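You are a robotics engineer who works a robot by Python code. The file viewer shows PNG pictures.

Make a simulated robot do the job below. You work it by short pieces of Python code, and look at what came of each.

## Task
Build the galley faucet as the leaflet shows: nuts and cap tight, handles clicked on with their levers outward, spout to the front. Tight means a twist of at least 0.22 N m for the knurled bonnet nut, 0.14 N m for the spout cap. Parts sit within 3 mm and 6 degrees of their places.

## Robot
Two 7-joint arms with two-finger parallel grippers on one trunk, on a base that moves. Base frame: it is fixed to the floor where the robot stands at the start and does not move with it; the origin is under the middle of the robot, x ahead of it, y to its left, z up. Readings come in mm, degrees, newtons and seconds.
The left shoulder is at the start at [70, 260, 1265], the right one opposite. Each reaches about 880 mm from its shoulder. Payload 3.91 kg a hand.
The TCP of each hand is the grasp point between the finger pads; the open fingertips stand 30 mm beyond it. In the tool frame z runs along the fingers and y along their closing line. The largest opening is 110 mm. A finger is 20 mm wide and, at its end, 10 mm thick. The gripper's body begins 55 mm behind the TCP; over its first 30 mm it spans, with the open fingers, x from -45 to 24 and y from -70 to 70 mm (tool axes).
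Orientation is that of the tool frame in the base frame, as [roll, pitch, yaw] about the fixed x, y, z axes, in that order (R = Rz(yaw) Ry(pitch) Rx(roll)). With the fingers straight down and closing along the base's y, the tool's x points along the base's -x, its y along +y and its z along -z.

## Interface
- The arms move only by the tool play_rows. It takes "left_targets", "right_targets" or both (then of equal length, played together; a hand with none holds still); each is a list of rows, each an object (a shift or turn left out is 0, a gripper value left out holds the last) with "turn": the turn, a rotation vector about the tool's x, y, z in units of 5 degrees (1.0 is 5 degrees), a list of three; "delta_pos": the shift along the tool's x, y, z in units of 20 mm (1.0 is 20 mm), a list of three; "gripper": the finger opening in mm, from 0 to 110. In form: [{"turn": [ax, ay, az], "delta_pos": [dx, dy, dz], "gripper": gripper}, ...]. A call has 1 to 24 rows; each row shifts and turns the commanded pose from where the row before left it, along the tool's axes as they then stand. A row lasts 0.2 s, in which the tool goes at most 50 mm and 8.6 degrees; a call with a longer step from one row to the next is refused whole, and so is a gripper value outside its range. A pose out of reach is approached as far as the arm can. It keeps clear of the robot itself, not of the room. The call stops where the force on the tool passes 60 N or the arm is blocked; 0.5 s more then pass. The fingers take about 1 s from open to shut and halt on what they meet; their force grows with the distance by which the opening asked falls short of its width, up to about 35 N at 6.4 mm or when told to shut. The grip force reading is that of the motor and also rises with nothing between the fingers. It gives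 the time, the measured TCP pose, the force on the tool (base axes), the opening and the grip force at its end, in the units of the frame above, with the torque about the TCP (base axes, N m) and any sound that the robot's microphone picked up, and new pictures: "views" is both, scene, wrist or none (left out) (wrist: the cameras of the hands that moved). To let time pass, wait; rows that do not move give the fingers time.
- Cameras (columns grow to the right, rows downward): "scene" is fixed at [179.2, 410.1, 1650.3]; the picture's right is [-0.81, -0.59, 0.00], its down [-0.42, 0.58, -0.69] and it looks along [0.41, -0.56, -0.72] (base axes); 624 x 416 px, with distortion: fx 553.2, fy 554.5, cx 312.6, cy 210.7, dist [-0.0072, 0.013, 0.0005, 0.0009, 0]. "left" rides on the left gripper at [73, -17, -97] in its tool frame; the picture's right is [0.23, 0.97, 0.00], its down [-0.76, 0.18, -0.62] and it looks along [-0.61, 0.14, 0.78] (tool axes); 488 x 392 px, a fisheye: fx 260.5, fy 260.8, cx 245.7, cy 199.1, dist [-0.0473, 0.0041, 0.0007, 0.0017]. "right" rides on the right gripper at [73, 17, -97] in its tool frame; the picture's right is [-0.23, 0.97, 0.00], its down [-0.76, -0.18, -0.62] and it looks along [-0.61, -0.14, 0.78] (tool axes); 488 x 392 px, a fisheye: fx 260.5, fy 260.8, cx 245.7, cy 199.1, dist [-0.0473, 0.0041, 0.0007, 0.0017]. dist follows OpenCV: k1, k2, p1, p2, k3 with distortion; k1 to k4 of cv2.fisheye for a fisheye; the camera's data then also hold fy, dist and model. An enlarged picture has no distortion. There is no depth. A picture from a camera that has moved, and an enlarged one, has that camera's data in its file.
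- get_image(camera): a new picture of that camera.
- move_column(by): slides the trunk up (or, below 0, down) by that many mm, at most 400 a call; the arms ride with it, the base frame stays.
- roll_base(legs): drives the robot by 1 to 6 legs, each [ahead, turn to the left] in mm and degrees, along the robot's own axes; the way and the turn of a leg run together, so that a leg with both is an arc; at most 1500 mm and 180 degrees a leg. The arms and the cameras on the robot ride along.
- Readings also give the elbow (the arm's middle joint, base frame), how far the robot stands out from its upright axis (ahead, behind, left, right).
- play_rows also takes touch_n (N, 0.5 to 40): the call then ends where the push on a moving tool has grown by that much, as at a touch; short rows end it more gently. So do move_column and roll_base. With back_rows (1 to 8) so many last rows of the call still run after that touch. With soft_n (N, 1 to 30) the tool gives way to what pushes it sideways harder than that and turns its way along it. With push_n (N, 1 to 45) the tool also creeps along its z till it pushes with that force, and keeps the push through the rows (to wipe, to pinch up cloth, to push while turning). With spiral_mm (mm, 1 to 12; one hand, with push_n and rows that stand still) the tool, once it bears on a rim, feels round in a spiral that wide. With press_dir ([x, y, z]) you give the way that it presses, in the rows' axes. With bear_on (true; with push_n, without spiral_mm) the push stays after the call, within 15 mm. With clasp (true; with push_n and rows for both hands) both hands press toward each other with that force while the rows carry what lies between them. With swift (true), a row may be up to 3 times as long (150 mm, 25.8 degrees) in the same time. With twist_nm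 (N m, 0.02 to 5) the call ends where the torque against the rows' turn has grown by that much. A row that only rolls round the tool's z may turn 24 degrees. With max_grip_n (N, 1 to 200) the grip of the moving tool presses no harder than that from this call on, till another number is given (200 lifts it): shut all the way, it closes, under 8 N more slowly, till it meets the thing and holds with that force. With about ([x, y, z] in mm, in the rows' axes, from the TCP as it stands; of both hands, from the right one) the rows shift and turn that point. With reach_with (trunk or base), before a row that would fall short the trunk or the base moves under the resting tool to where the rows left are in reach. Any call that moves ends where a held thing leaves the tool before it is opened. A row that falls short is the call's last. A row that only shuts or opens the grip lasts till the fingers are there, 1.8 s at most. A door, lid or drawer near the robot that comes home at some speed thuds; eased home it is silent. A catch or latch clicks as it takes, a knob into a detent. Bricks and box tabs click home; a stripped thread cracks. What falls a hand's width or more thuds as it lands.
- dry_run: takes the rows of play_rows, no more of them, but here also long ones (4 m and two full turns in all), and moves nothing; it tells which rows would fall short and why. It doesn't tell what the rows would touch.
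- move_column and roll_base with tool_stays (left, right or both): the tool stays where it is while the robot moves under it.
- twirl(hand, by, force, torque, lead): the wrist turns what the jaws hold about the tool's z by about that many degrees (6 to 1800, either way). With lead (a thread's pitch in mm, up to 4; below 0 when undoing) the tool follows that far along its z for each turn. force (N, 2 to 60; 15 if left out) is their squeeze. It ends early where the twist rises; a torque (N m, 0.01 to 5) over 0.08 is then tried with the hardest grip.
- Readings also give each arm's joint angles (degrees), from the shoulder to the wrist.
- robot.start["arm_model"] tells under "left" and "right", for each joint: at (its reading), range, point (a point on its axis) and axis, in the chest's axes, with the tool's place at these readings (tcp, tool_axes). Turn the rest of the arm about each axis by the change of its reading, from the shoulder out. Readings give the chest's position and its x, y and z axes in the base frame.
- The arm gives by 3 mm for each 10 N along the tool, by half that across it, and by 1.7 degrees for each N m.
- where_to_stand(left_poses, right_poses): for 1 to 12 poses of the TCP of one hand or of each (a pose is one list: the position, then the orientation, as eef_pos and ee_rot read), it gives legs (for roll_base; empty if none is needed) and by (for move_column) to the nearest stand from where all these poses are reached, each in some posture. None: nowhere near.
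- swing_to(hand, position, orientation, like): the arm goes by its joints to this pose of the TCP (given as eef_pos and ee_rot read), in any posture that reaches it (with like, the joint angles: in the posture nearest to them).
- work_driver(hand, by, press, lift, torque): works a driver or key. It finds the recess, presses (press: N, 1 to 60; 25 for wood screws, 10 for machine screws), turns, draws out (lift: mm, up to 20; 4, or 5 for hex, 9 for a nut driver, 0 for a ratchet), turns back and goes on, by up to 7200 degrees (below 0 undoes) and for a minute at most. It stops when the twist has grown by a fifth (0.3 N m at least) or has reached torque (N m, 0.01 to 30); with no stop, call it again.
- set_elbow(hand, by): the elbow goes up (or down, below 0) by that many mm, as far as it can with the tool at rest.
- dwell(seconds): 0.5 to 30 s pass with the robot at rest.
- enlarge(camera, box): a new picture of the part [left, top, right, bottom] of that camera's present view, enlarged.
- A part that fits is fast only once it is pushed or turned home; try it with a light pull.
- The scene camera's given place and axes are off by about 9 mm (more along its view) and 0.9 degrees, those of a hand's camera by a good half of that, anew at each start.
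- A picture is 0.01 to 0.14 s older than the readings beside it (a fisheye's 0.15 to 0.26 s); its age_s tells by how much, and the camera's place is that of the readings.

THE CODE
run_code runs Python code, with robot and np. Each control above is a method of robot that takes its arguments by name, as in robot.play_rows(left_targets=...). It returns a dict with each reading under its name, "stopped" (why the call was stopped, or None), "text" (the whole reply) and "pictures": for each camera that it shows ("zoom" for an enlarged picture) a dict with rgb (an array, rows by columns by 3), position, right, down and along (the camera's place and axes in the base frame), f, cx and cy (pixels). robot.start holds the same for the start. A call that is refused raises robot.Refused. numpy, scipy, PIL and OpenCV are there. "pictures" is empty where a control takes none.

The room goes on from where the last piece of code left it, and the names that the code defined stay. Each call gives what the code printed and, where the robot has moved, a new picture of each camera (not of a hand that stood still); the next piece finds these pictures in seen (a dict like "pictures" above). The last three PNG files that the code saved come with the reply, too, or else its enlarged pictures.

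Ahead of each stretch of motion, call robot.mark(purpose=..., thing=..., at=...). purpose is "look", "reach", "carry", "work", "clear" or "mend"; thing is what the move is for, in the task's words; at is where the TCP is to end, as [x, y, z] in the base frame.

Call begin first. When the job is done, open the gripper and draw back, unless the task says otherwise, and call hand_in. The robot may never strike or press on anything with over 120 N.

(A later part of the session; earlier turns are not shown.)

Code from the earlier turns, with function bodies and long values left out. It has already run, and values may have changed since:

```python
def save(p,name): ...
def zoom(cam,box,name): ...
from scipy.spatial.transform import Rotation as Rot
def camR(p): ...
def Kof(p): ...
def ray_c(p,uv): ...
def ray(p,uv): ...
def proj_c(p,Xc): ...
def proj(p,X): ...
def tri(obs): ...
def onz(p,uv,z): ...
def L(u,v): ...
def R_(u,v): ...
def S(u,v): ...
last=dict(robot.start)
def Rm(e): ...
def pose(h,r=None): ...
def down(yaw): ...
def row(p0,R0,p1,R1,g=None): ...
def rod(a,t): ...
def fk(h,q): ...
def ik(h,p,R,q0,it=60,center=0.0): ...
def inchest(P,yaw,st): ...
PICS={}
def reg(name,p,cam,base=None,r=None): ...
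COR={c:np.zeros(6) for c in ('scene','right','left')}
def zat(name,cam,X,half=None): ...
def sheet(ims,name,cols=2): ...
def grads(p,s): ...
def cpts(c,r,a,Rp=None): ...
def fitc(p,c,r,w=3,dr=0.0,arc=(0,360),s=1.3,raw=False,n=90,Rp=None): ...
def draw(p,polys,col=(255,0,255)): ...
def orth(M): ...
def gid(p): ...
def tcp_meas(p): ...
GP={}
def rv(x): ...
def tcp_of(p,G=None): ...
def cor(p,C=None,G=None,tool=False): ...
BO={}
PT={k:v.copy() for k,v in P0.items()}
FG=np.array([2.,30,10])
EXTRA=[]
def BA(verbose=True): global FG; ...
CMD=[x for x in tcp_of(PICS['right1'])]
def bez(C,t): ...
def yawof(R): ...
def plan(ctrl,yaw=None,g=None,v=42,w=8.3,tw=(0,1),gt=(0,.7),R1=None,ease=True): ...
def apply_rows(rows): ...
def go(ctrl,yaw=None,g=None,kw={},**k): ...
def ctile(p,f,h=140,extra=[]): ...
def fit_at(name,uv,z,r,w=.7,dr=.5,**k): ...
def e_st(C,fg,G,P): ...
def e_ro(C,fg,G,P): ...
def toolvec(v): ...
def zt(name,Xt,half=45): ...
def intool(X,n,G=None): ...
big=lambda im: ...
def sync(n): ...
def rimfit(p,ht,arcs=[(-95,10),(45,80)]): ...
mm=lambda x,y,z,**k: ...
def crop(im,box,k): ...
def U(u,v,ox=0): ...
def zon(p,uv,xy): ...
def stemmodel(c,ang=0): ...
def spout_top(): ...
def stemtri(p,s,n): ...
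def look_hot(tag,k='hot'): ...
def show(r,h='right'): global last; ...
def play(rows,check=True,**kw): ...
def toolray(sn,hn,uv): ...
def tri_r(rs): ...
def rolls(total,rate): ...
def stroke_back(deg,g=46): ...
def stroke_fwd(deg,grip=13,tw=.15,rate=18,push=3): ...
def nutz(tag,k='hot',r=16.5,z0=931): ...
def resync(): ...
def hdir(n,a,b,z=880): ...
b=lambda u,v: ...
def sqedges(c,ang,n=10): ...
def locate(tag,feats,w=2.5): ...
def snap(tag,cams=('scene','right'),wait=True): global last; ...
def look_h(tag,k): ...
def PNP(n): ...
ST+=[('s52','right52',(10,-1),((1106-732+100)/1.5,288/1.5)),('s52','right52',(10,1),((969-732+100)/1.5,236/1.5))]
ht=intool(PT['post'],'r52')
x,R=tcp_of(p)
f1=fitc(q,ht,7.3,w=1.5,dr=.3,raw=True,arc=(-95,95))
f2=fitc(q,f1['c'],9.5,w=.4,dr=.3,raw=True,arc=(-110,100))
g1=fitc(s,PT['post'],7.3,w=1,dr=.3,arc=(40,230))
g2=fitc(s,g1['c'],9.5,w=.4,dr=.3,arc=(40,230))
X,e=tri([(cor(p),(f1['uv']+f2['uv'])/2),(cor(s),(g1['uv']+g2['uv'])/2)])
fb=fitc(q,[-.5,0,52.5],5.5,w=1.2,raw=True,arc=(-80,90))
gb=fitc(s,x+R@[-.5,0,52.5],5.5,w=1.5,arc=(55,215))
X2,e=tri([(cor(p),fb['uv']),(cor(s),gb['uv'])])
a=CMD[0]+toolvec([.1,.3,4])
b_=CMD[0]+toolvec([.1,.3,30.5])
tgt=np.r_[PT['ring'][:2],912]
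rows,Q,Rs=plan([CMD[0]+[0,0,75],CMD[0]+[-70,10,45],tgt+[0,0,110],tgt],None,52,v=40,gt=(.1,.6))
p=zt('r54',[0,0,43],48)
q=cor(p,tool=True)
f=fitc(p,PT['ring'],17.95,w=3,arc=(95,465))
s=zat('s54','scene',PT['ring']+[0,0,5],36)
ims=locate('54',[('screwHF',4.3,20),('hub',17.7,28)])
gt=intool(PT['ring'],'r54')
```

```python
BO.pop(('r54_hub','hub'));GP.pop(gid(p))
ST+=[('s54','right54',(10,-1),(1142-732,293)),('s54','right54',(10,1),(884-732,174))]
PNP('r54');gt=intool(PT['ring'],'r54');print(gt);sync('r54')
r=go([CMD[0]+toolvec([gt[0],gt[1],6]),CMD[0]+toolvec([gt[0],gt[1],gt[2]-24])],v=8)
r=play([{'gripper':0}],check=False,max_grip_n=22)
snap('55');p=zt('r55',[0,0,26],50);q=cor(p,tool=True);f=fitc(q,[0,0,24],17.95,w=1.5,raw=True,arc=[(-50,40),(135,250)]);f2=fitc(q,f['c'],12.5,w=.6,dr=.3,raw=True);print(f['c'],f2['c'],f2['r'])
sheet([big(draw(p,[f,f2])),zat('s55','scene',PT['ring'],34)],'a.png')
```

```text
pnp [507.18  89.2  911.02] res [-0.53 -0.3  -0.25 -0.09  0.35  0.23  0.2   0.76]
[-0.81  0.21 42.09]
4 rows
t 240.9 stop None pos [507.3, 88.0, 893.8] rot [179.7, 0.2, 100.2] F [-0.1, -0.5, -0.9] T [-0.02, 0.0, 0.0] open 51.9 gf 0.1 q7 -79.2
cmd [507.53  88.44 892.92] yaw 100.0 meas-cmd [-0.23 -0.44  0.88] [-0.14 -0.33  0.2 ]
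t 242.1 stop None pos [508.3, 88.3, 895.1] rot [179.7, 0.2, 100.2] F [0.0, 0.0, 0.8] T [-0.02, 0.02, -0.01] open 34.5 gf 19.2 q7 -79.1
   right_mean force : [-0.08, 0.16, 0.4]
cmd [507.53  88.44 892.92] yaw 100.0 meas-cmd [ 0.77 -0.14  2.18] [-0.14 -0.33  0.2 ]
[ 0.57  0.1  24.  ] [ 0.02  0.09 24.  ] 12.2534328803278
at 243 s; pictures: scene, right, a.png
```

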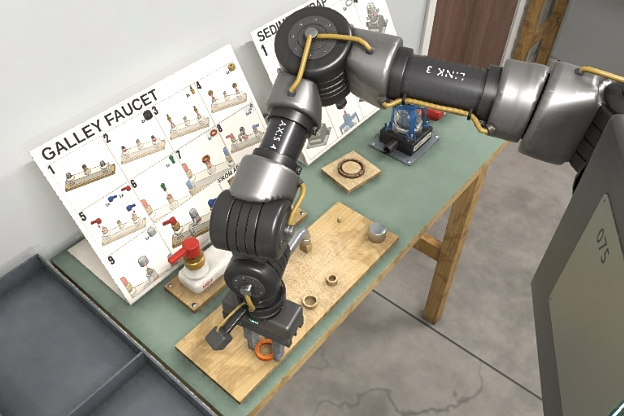

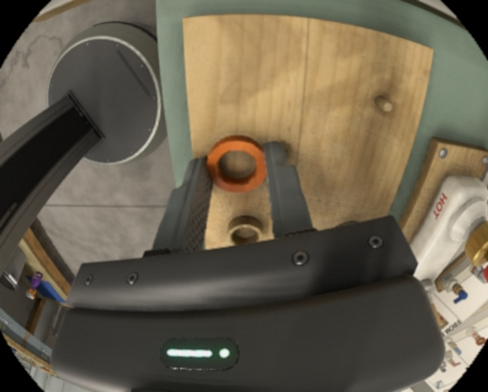

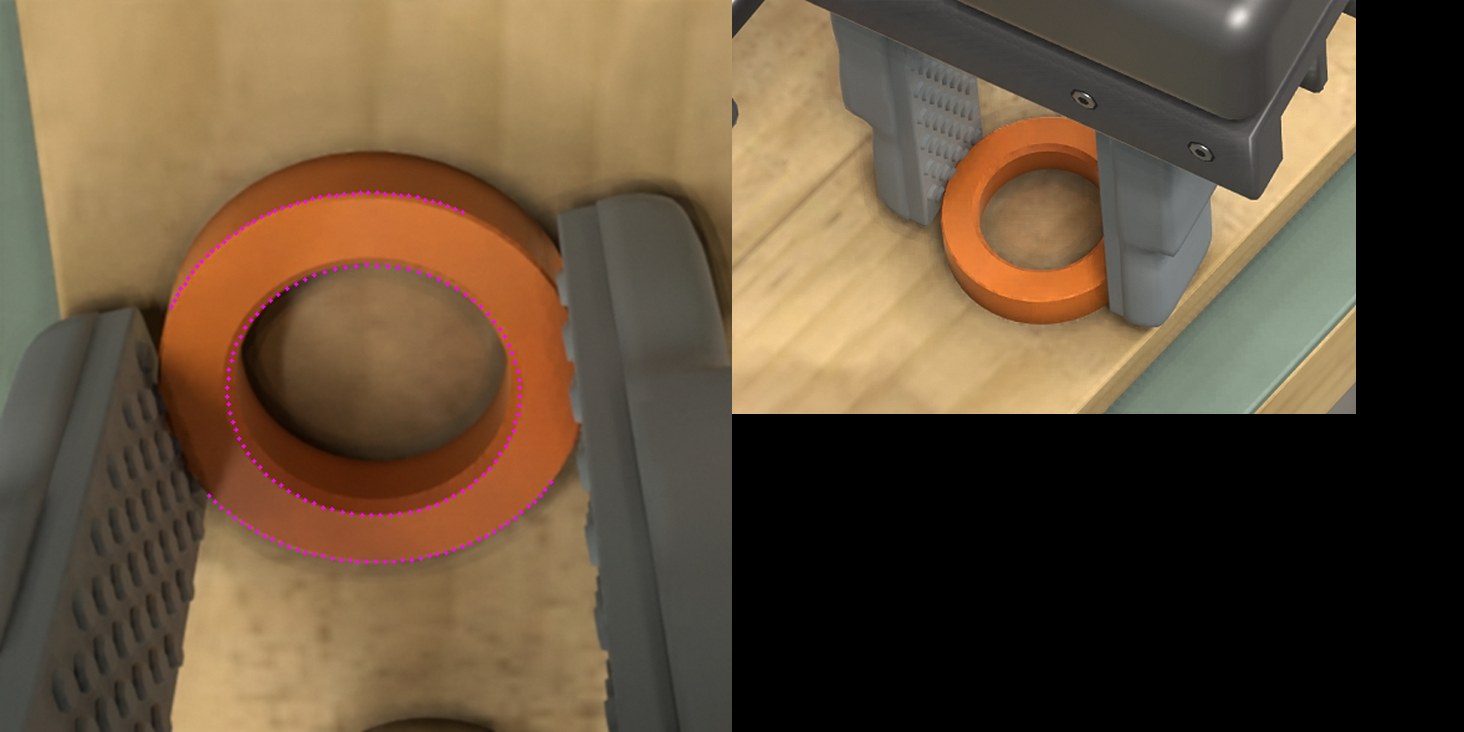

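```python
CMD[1]=Rot.from_rotvec(np.radians([-.08,-.25,.15]))*CMD[1];CMD[0][2]+=.6
tgt=np.r_[PT['post'][:2],989]
robot.mark(purpose='carry',thing='orange ring',at=[tgt[0],tgt[1],938])
rows,Q,Rs=plan([CMD[0]+[0,0,110],tgt+[-40,25,45],tgt+[0,0,45],tgt],100,v=40);print(Q)
r=play(rows)
snap('56');p=zt('r56',[0,0,36],50);q=cor(p,tool=True)
s=zat('s56','scene',PT['post']+[0,0,12],32)
ims=locate('56',[('hub',17.7,25)])
fp=fitc(q,intool(PT['post'],'r56')+[0,0,38],18.5,w=2,dr=1,raw=True,arc=(-70,70));print('flange',fp['c'],fp['r'])
sheet([big(draw(p,[fp])),big(s['rgb'])[:,100:800]],'a.png')
```

```text
[[ 508.72   87.47  909.82]
 [ 518.07   79.85  940.1 ]
 [ 536.47   64.98  967.13]
 [ 559.55   46.49  987.67]
 [ 585.09   26.22 1002.99]
 [ 612.14    5.04 1013.85]
 [ 640.29  -16.62 1019.9 ]
 [ 668.96  -38.03 1017.63]
 [ 684.42  -48.96 1001.66]
 [ 686.05  -50.03  989.  ]]
t 245.0 stop None pos [688.4, -50.4, 987.9] rot [179.8, 0.1, 100.2] F [0.1, -0.2, -0.3] T [0.02, 0.02, 0.01] open 34.5 gf 18.8 q7 -114.0
cmd [686.05 -50.03 989.  ] yaw 100.0 meas-cmd [ 2.35 -0.37 -1.1 ] [-0.06 -0.21  0.2 ]
hub [0.63 0.   0.  ]
flange [ 4.59  0.57 82.29] 18.473243211304364
at 246 s; pictures: scene, right, a.png
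```

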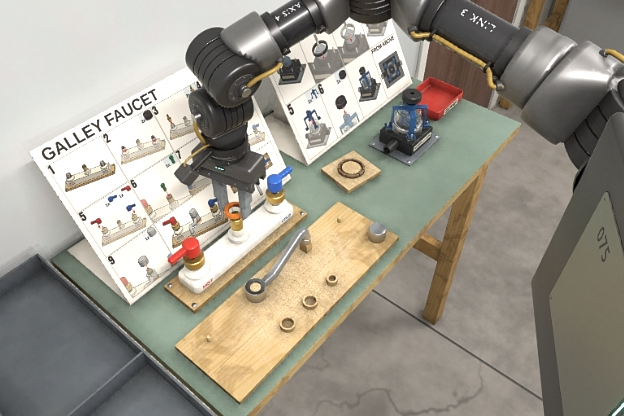

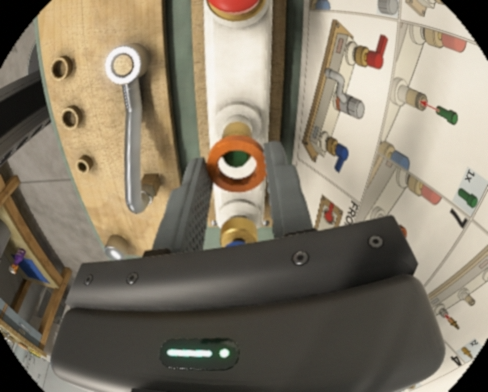

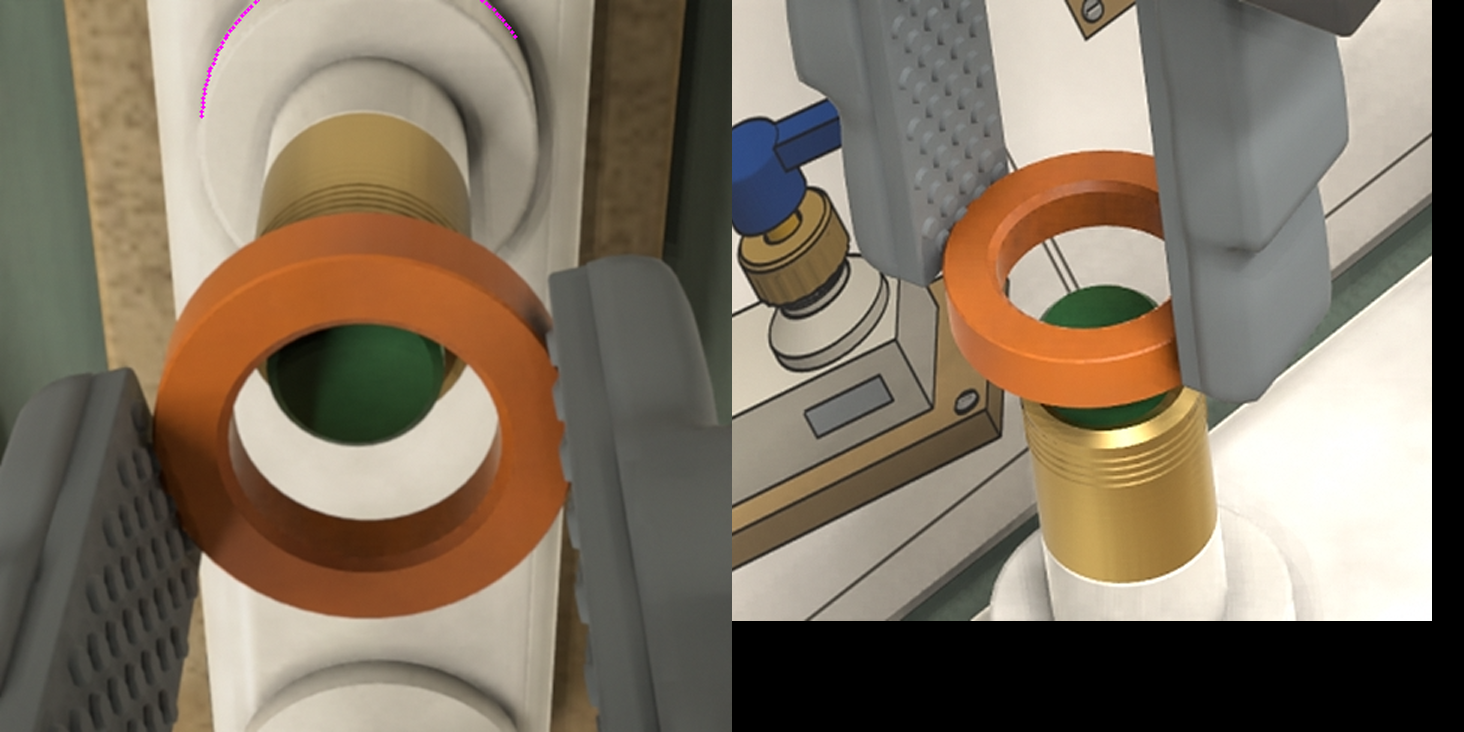

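```python
sp=PICS['s49p'];uv=np.array([162+(1350-900)/3,50+637/3]);zb_=zon(sp,uv,PT['post'][:2]+11*np.array([-.74,.67]))[2];print(zb_)
c0=np.r_[PT['post'][:2],zb_]
g=fitc(sp,c0,11,w=1,arc=(60,215));fa=fitc(PICS['r53'],c0,11,w=1.5,arc=(10,165));X,e=tri([(cor(sp),g['uv']),(cor(PICS['r53']),fa['uv'])]);print(g['c'],fa['c'],X,e)
PT['band']=X;BO[('s49p','band')]=(g['uv'],1);BO[('r53','band')]=(fa['uv'],1.5)
fb=fitc(p,X,11,w=2,arc=(10,165));BO[('r56','band')]=(fb['uv'],1.5)
ST+=[('s56','right56',(10,-1),((1184-732+100)/1.5,385/1.5)),('s56','right56',(10,1),((927-732+100)/1.5,286/1.5))]
PNP('r56');print('post',intool(PT['post'],'r56'),intool(PT['band'],'r56'));x,R=tcp_of(p)
f=fitc(q,[0,0,24.6],17.95,w=1.5,raw=True,arc=[(-50,40),(135,250)]);gq=fitc(s,x+R@f['c'],17.95,w=1.5,arc=(-40,160));X,e=tri([(cor(p),f['uv']),(cor(s),gq['uv'])]);print('ring',f['c'],intool(gq['c'],'r56'),intool(X,'r56'),e)
sheet([big(draw(p,[fb,f])),big(draw(s,[gq]))[:,100:800]],'a.png')
```

```text
917.4478554462078
[686.23 -49.97 917.45] [686.02 -50.36 917.45] [686.19 -50.17 917.46] [0.23 0.23]
pnp [687.06 -50.82 988.16] res [-0.27  0.12  0.24 -0.48 -0.08 -0.05 -0.38  0.54]
post [ 0.98 -0.95 44.69] [ 0.82 -0.9  70.7 ]
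ring [ 0.37 -0.02 24.6 ] [ 0.49 -0.27 24.6 ] [ 0.01  0.01 25.17] [0.14 0.14]
at 246 s; pictures: a.png
```

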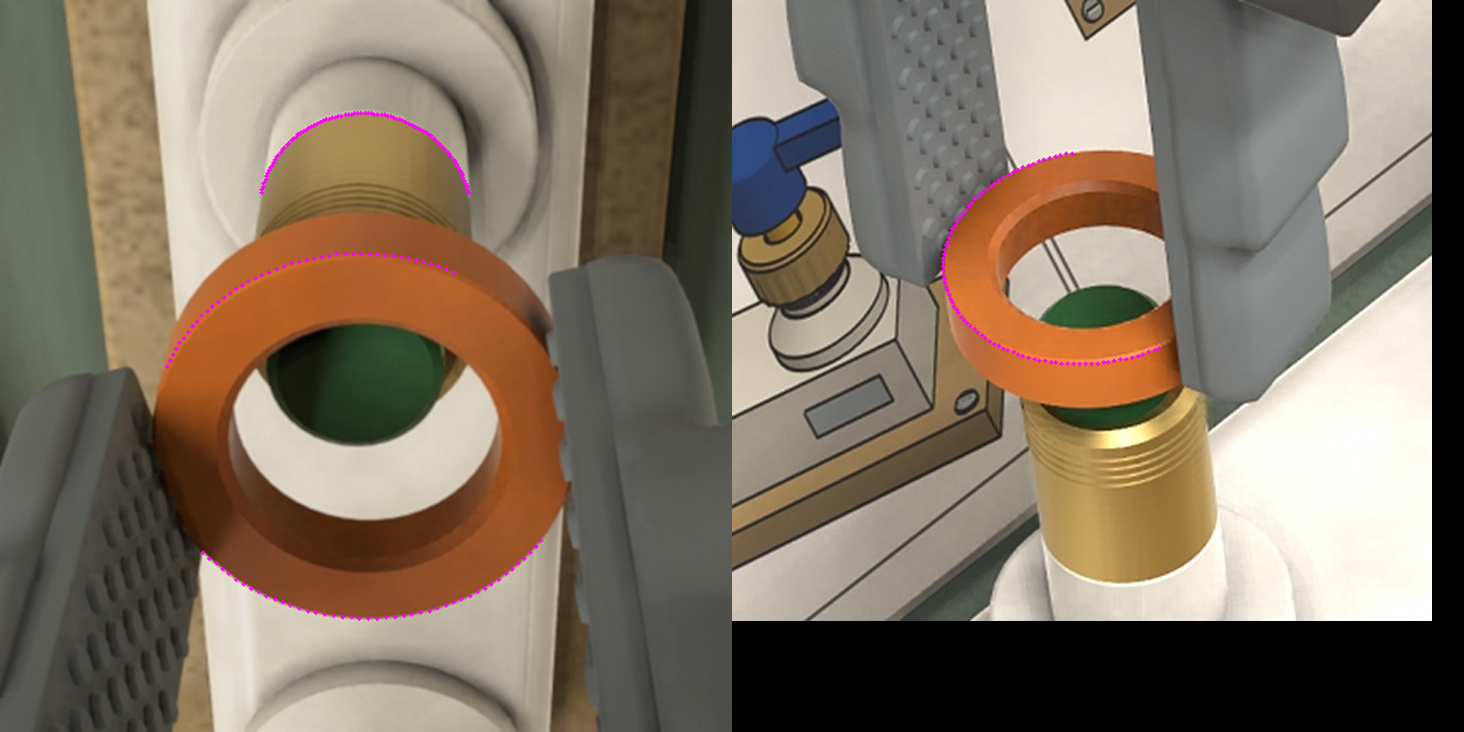

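```python
sync('r56')
a=CMD[0]+toolvec([.85,-.92,0])-[0,0,4];b_=a-[0,0,47.5]
r=go([a,a,b_],v=6,kw=dict(touch_n=5))
snap('57');p=zt('r57',[0,0,26],50);s=zat('s57','scene',PT['post']-[0,0,18],36)
ims=locate('57',[('hub',17.7,28)]);PNP('r57')
sheet([big(p['rgb']),big(s['rgb'])[:,100:800]],'a.png')
```

```text
11 rows
t 248.2 stop None pos [685.0, -50.0, 938.5] rot [180.0, 0.0, 100.2] F [-0.4, 0.3, 0.3] T [0.02, -0.02, -0.03] open 34.5 gf 18.8 q7 -115.4
cmd [686.   -50.14 936.66] yaw 100.0 meas-cmd [-1.    0.14  1.84] [-0.   0.   0.2]
hub [-1.2  -0.21  0.  ]
pnp [686.37 -49.94 937.4 ] res [ 0.17 -0.11]
at 249 s; pictures: scene, right, a.png
```

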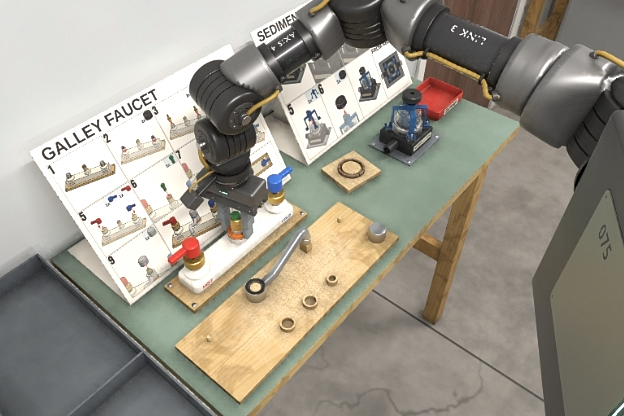

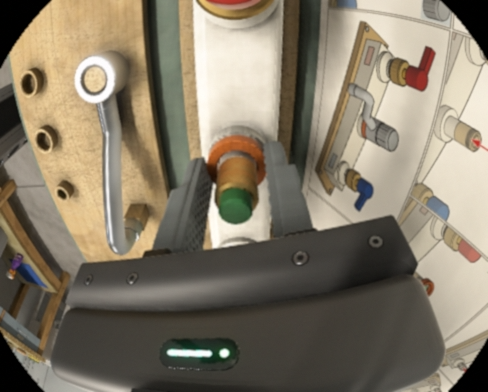

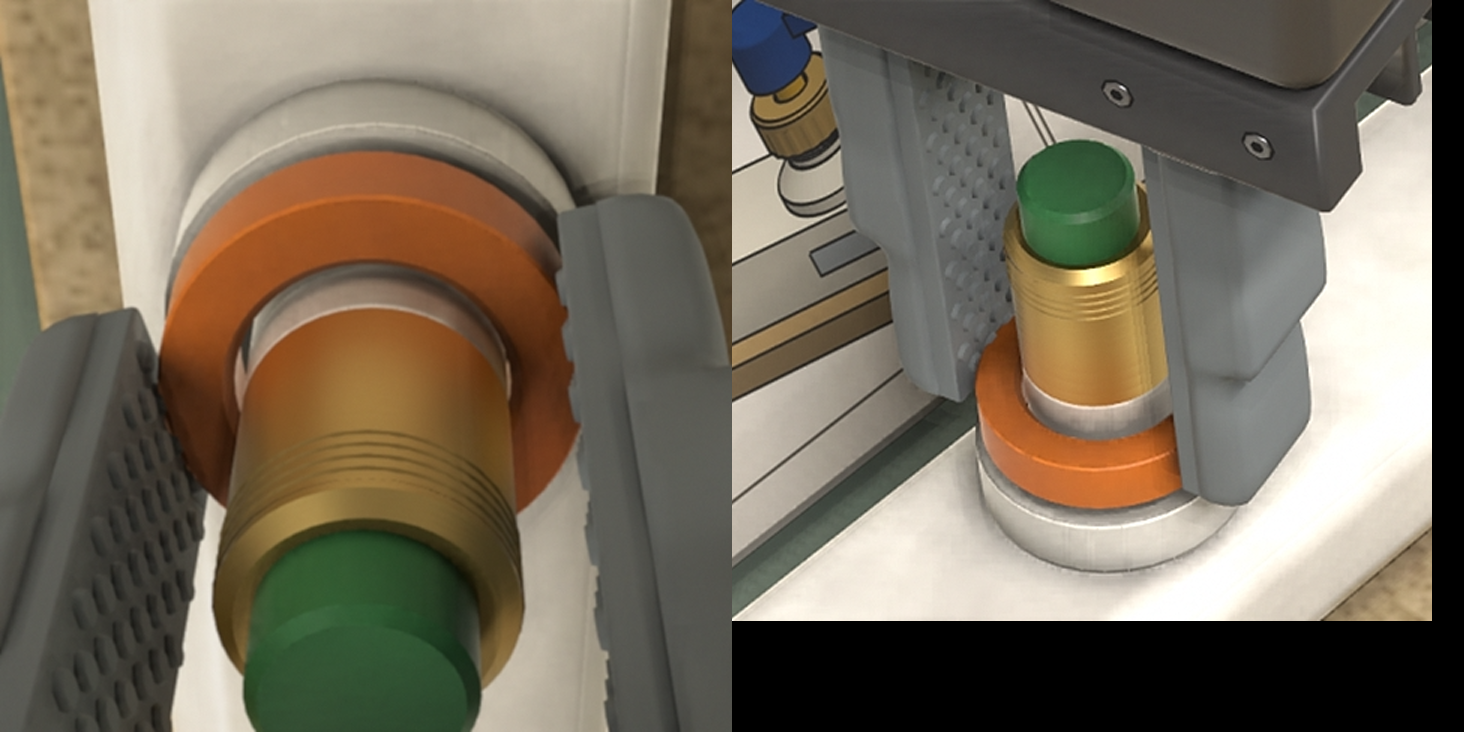

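```python
pa=zat('r57_sp','right',[596,-45,900],105);sa=zat('s57_sp','scene',[596,-50,895],50)
r=play([mm(0,0,1.5),mm(0,0,1.3)],check=False,touch_n=4)
sheet([big(pa['rgb']),big(sa['rgb'])],'a.png');print(PT['hub'])
```

```text
t 249.3 stop None pos [687.0, -50.9, 934.1] rot [180.0, 0.0, 100.2] F [0.1, -0.6, -0.3] T [-0.06, 0.01, 0.02] open 34.5 gf 18.7 q7 -115.5
cmd [686.   -50.14 933.86] yaw 100.0 meas-cmd [ 1.   -0.76  0.24] [-0.   0.   0.2]
[592.07  13.84 884.15]
at 249 s; pictures: scene, a.png
```

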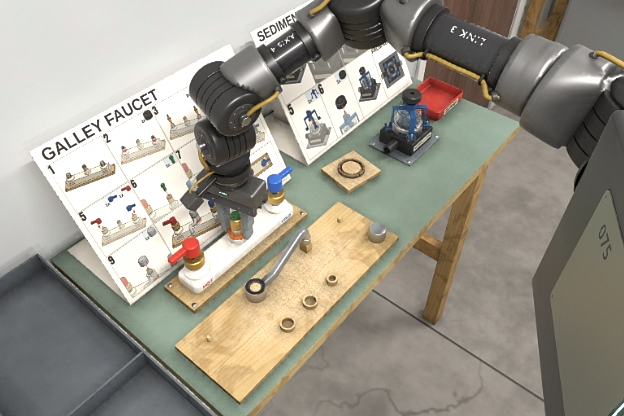

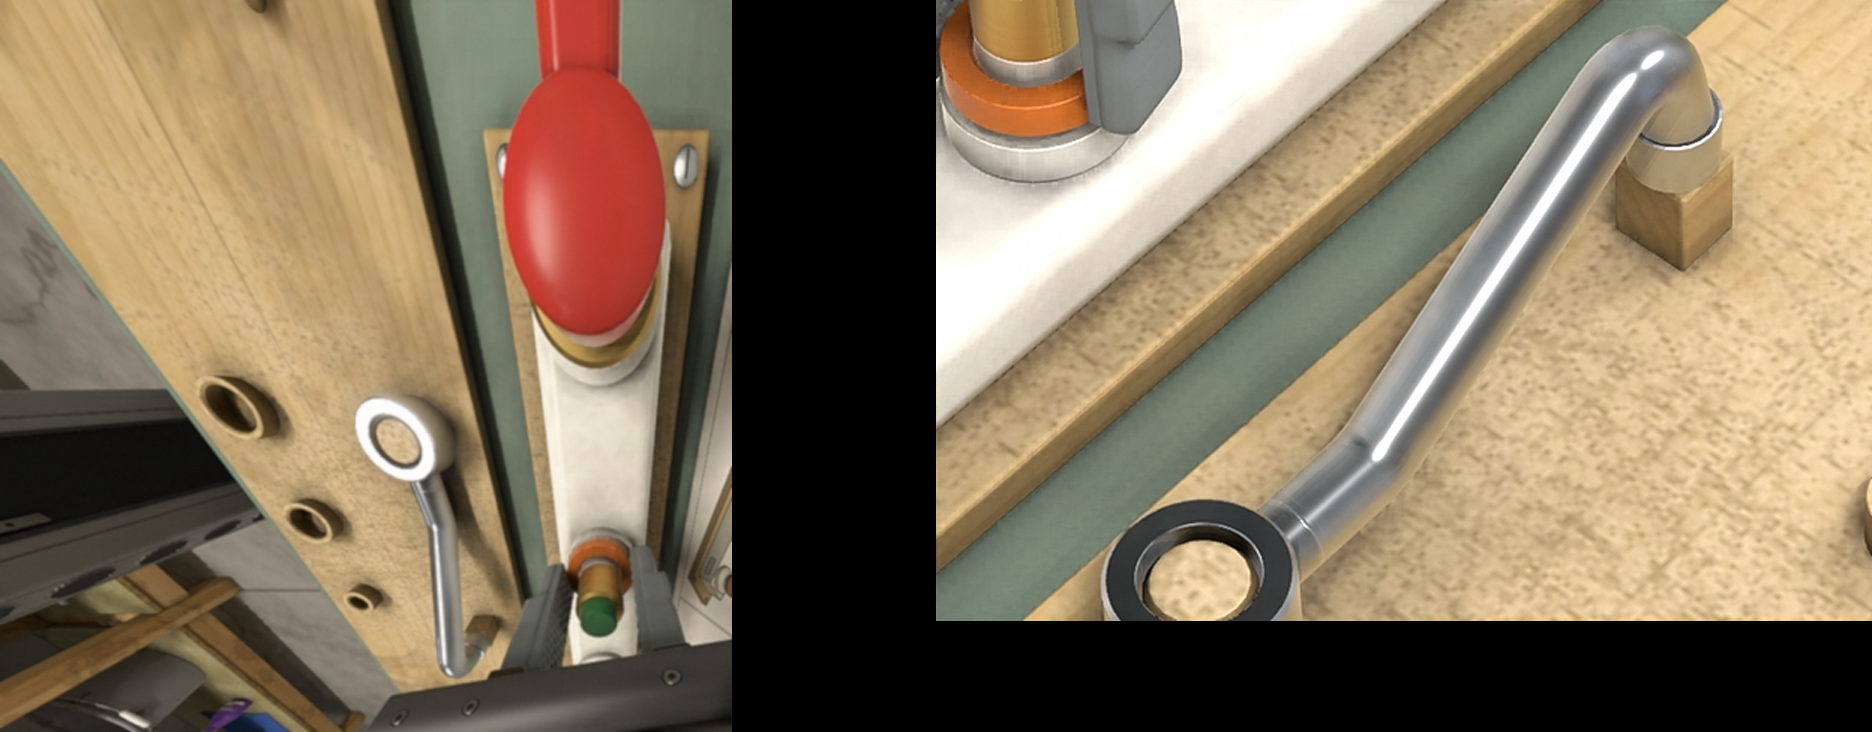

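```python
X,e=tri([(cor(sa),b(1674-936,120)),(cor(pa),b(477,655))]);print('tip',X,e,np.degrees(np.arctan2(*(X-PT['hub'])[1::-1])))
Xb=onz(cor(sa),b(1683-936,270),860.6);print('block corner',Xb,onz(cor(sa),b(1617-936,225),860.6),onz(cor(sa),b(1731-936,229),860.6))
snap('58');p=zt('r58',[0,0,26],50);s=zat('s58','scene',PT['post']-[0,0,18],36)
sheet([big(p['rgb']),big(s['rgb'])[:,100:800]],'a.png');print(last['right_mean force'])
```

```text
tip [ 585.39 -123.42  892.82] [2.46 2.46] -92.7838012829567
block corner [ 576.01 -112.43  860.6 ] [ 593.57 -113.92  860.6 ] [ 574.62 -126.64  860.6 ]
[-0.14, -0.18, 0.29]
at 250 s; pictures: scene, a.png
```

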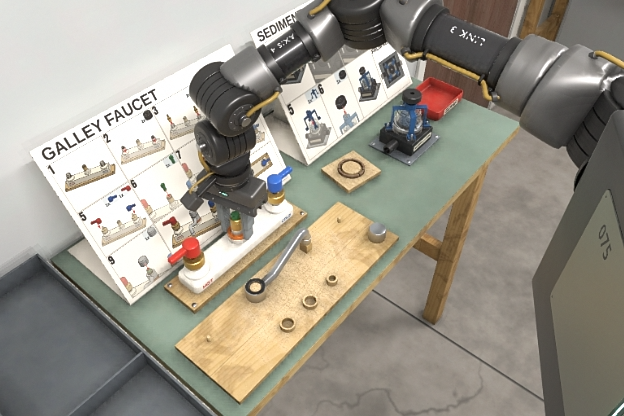

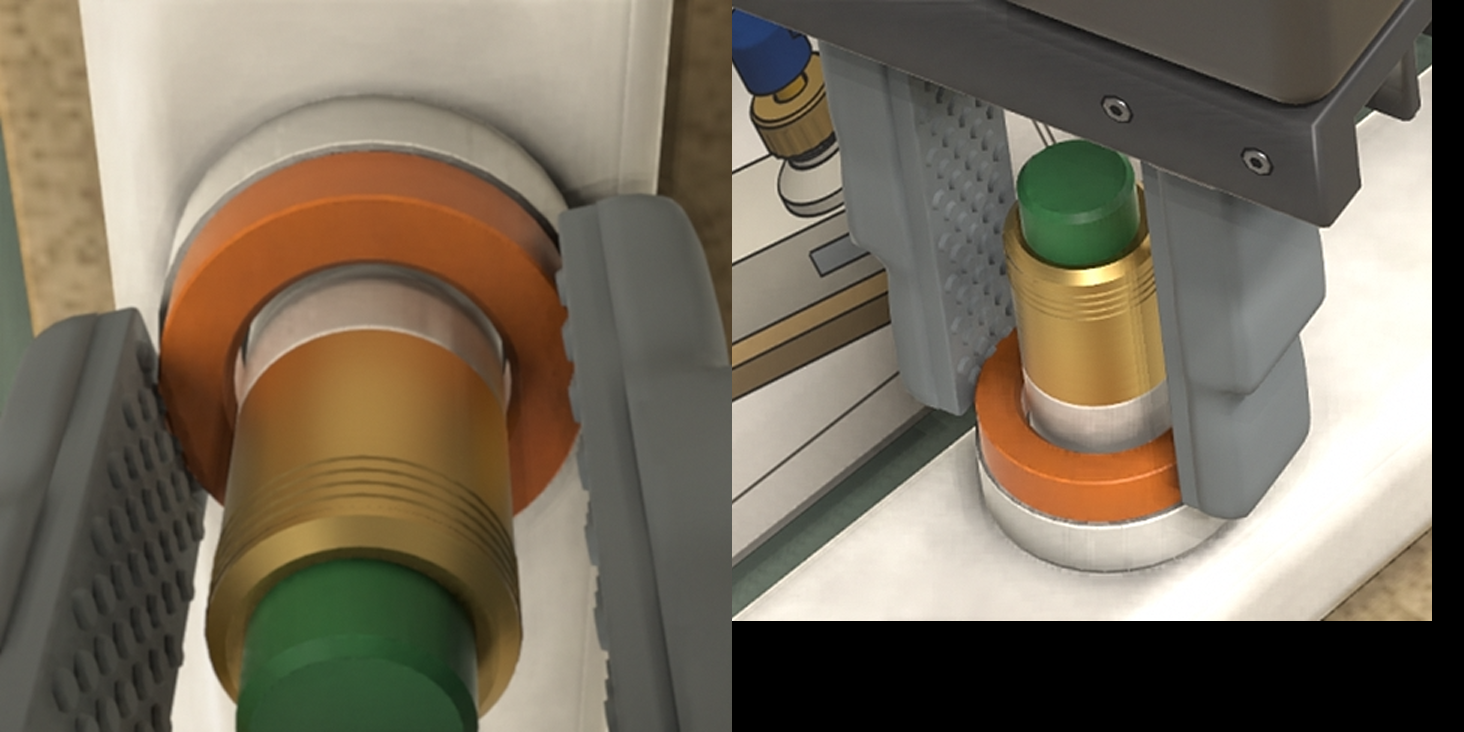

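```python
robot.mark(purpose='clear',thing='orange ring',at=(CMD[0]+[0,0,60]).tolist())
r=play([{'gripper':52}],check=False)
CMD[0]=np.array([686.3,-50.1,934.3])
tgt=np.r_[PT['hub'][:2],924]
robot.mark(purpose='reach',thing='spout',at=[tgt[0],tgt[1],895])
rows,Q,Rs=plan([CMD[0]+[0,0,110],CMD[0]+[-10,5,85],tgt+[0,0,100],tgt],86.5,v=36,tw=(.2,.8));print(Q)
r=play(rows)
snap('59');p=zt('r59',[0,0,45],50);q=cor(p,tool=True)
s=zat('s59','scene',PT['hub']+[0,0,5],36)
ims=locate('59',[('screwHF',4.3,20),('hub',17.7,45)])
PNP('r59');gt=intool(PT['hub'],'r59');print(gt)
f=fitc(q,gt-[0,0,.9],16.8,w=1.5,dr=.4,raw=True,arc=(0,360));f2=fitc(q,f['c'],12.3,w=.5,dr=.4,raw=True);print(f['c'],f['r'],f2['c'],f2['r'])
sheet([big(draw(p,[f,f2])),s],'a.png');sheet(ims,'b.png')
```

```text
t 250.4 stop None pos [686.9, -51.0, 934.0] rot [179.9, 0.0, 100.2] F [0.6, 0.0, 0.1] T [0.03, 0.0, -0.02] open 52.5 gf 0.0 q7 -115.5
   right_mean force : [-0.17, 0.32, -0.12]
cmd [686.   -50.14 933.86] yaw 100.0 meas-cmd [ 0.9  -0.86  0.14] [ 0.02 -0.1   0.2 ]
[[ 686.22  -50.06  948.65]
 [ 684.97  -49.32  977.29]
 [ 677.07  -44.28 1007.01]
 [ 653.09  -28.24 1015.45]
 [ 628.77  -11.6  1004.66]
 [ 608.87    2.14  984.62]
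 [ 596.24   10.92  957.28]
 [ 592.49   13.54  935.26]
 [ 592.07   13.84  924.  ]]
t 252.6 stop None pos [590.5, 13.8, 924.4] rot [179.8, 0.0, 86.6] F [0.3, 0.8, -0.2] T [0.0, 0.04, -0.04] open 52.5 gf 0.0 q7 -83.0
cmd [592.07  13.84 924.  ] yaw 86.5 meas-cmd [-1.57 -0.04  0.4 ] [-0.01 -0.2   0.1 ]
screwHF [ 0.15 -0.17  0.  ]
hub [-0.98 -1.32  0.  ]
pnp [591.54  13.89 922.18] res [-0.28  0.07  0.38 -0.27]
[-0.03  0.44 38.03]
[ 0.86  0.85 37.13] 16.868161737050286 [ 1.01  0.88 37.13] 11.319318742293493
at 253 s; pictures: scene, right, a.png, b.png
```

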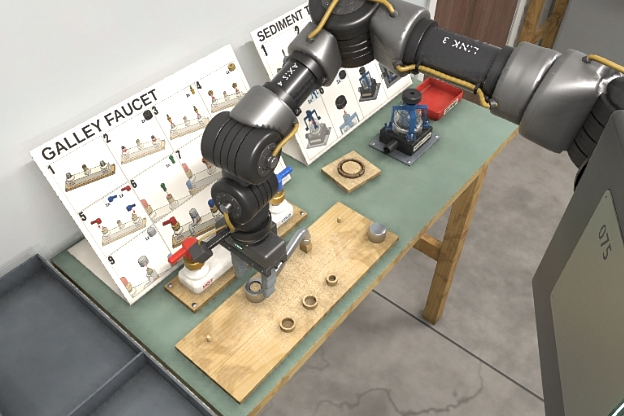

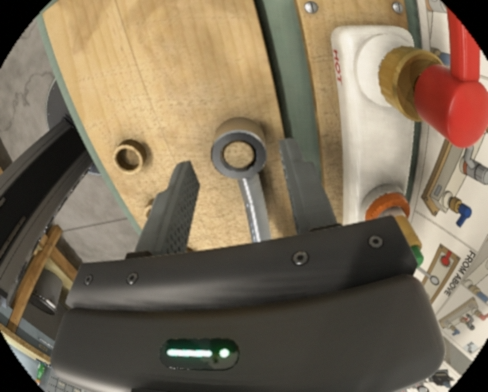

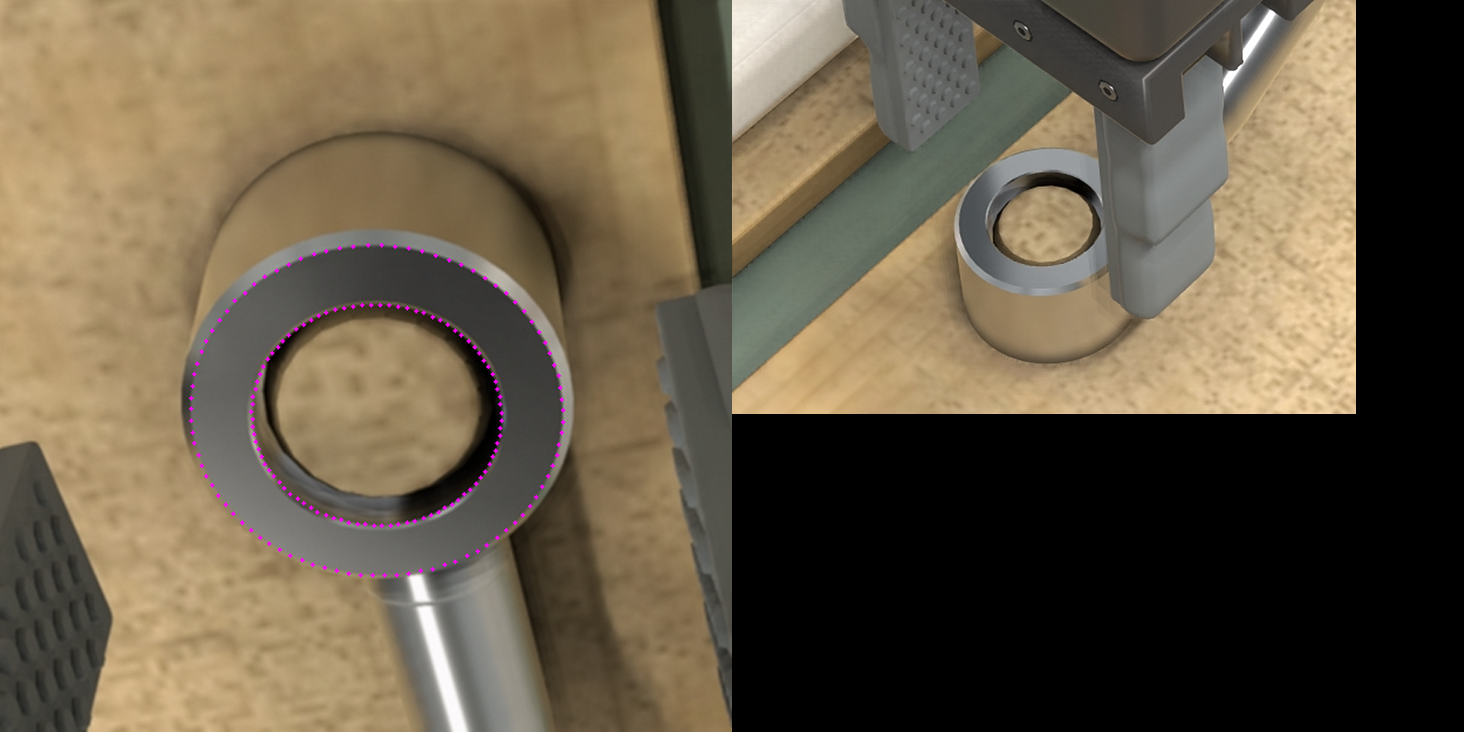

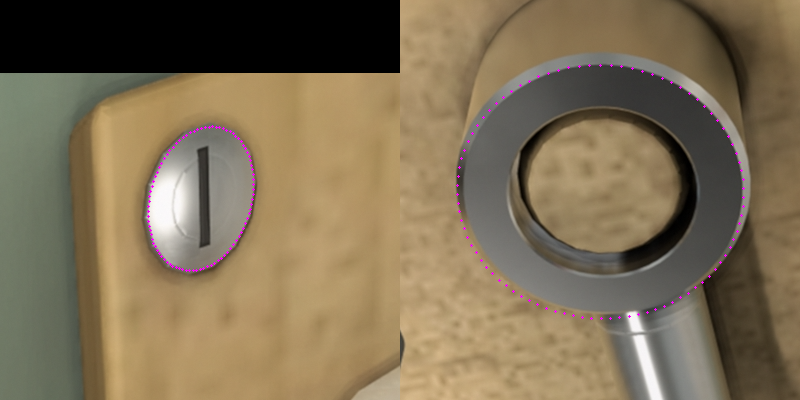

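```python
BO.pop(('r59_hub','hub'));GP.pop(gid(p))
g=fitc(s,PT['hub']+[0,0,.5],16.85,w=1.5,arc=(-20,170));PT['hubT']=g['c'].copy();BO[('s59','hubT')]=(g['uv'],1.5);BO[('r59','hubT')]=(f['uv'],1.5)
ST+=[('s59','right59',(10,-1),(1111-732,297)),('s59','right59',(10,1),(911-732,152))]
EXTRA.append(lambda C,fg,G,P:(P['hubT']-P['hub']-[0,0,.4])/[.3,.3,.5])
BA(False);gt=intool(PT['hubT'],'r59');print(gt,PT['hubT'],tcp_of(p)[0],e_st(COR,FG,GP,PT)[-4:],COR['right'],PT['post'],PT['band']);sync('r59')
assert np.abs(gt[:2]).max()<2.5
r=go([CMD[0]+toolvec([gt[0],gt[1],6]),CMD[0]+toolvec([gt[0],gt[1],CMD[0][2]-894.7])],v=12)
r=play([{'gripper':0}],check=False,max_grip_n=200)
snap('60');p=zt('r60',[-10,0,15],65);q=cor(p,tool=True);f=fitc(q,[0,0,10],16.85,w=1.5,raw=True,arc=[(-55,40),(140,250)]);print(f['c'])
sheet([big(draw(p,[f,proj(q,np.linspace([-18,0,20],[-36,0,20],10))])),zat('s60','scene',PT['hub'],36)],'a.png')
```

```text
[-0.04  0.66 38.9 ] [592.04  13.69 884.76] [591.29  13.76 923.66] [ 0.24  0.22  0.02 -0.  ] [ 5.38  0.68 -9.3  -0.04 -0.3   0.47] [686.   -50.27 943.28] [686.02 -50.22 917.52]
4 rows
t 254.4 stop None pos [591.1, 13.6, 896.2] rot [179.8, 0.0, 86.6] F [0.6, 0.1, -0.3] T [0.01, -0.04, 0.01] open 52.5 gf 0.0 q7 -84.7
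cmd [591.94  13.68 894.7 ] yaw 86.5 meas-cmd [-0.84 -0.08  1.5 ] [-0.01 -0.2   0.1 ]
t 255.4 stop None pos [592.0, 13.2, 895.5] rot [179.8, 0.0, 86.6] F [0.3, 0.0, -0.4] T [0.03, -0.04, -0.05] open 34.4 gf 34.9 q7 -84.7
   right_mean force : [-0.12, 0.04, 0.31]
cmd [591.94  13.68 894.7 ] yaw 86.5 meas-cmd [ 0.06 -0.48  0.8 ] [-0.01 -0.2   0.1 ]
[ 0.74 -0.27 10.  ]
at 256 s; pictures: scene, right, a.png
```

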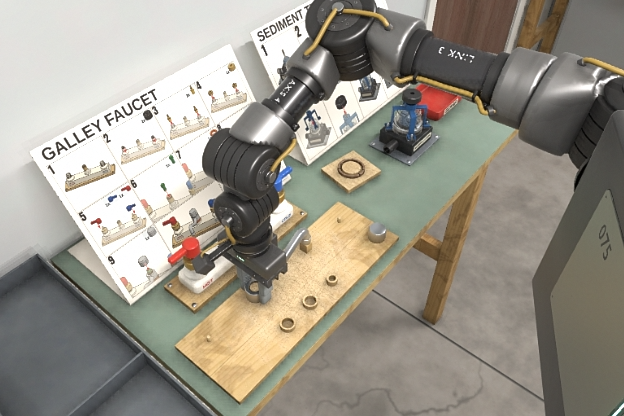

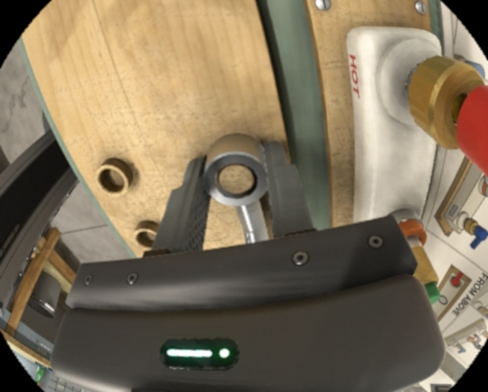

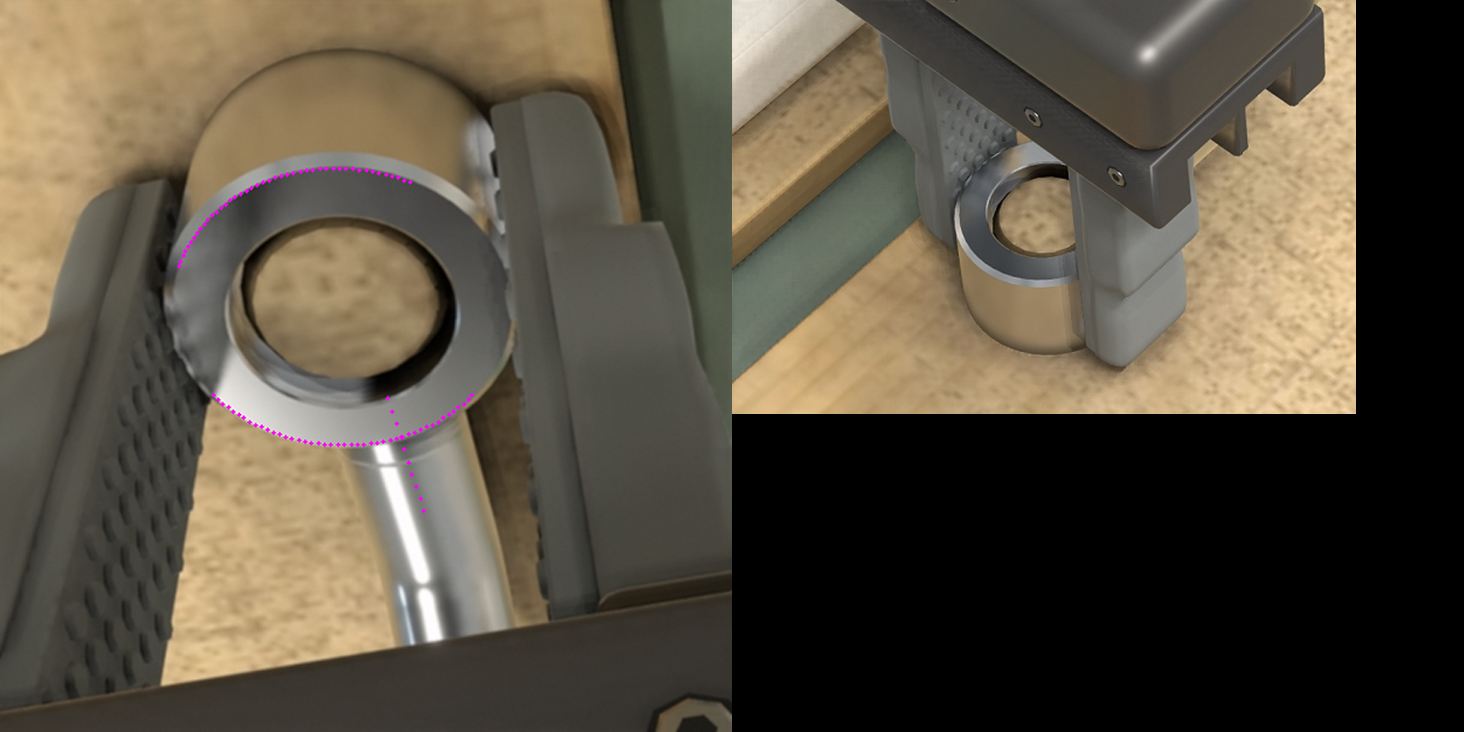

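```python
tgt=np.r_[PT['post'][:2]-[.4,0],991]
robot.mark(purpose='carry',thing='spout',at=[tgt[0],tgt[1],943])
rows,Q,Rs=plan([CMD[0]+[0,0,110],CMD[0]+[0,0,130],tgt+[0,0,50],tgt],-3.5,v=26,tw=(.2,.92));print(Q)
r=play(rows)
snap('61');p=zt('r61',[0,0,30],60);q=cor(p,tool=True)
s=zat('s61','scene',PT['post']+[0,0,10],36)
sheet([big(p['rgb']),big(s['rgb'])[:,100:800]],'a.png');print(last['right_mean force'])
```

```text
[[ 591.94   13.68  901.8 ]
 [ 591.99   13.65  916.  ]
 [ 592.23   13.48  931.62]
 [ 592.9    13.02  947.21]
 [ 594.37   12.02  962.73]
 [ 597.23   10.07  977.94]
 [ 602.32    6.59  992.26]
 [ 610.3     1.14 1004.46]
 [ 620.86   -6.07 1013.33]
 [ 632.96  -14.33 1018.66]
 [ 645.71  -23.04 1020.84]
 [ 658.57  -31.82 1020.01]
 [ 670.93  -40.26 1015.72]
 [ 681.21  -47.28 1006.52]
 [ 685.14  -49.95  996.54]
 [ 685.6   -50.27  991.  ]]
t 259.5 stop None pos [686.8, -50.0, 991.3] rot [-179.8, 0.0, -3.4] F [0.0, -0.2, -1.4] T [-0.01, -0.06, -0.02] open 34.4 gf 34.8 q7 -13.2
cmd [685.6  -50.27 991.  ] yaw -3.5 meas-cmd [1.2  0.27 0.3 ] [ 0.2  -0.01  0.1 ]
[0.41, -0.22, -0.85]
at 260 s; pictures: scene, right, a.png
```

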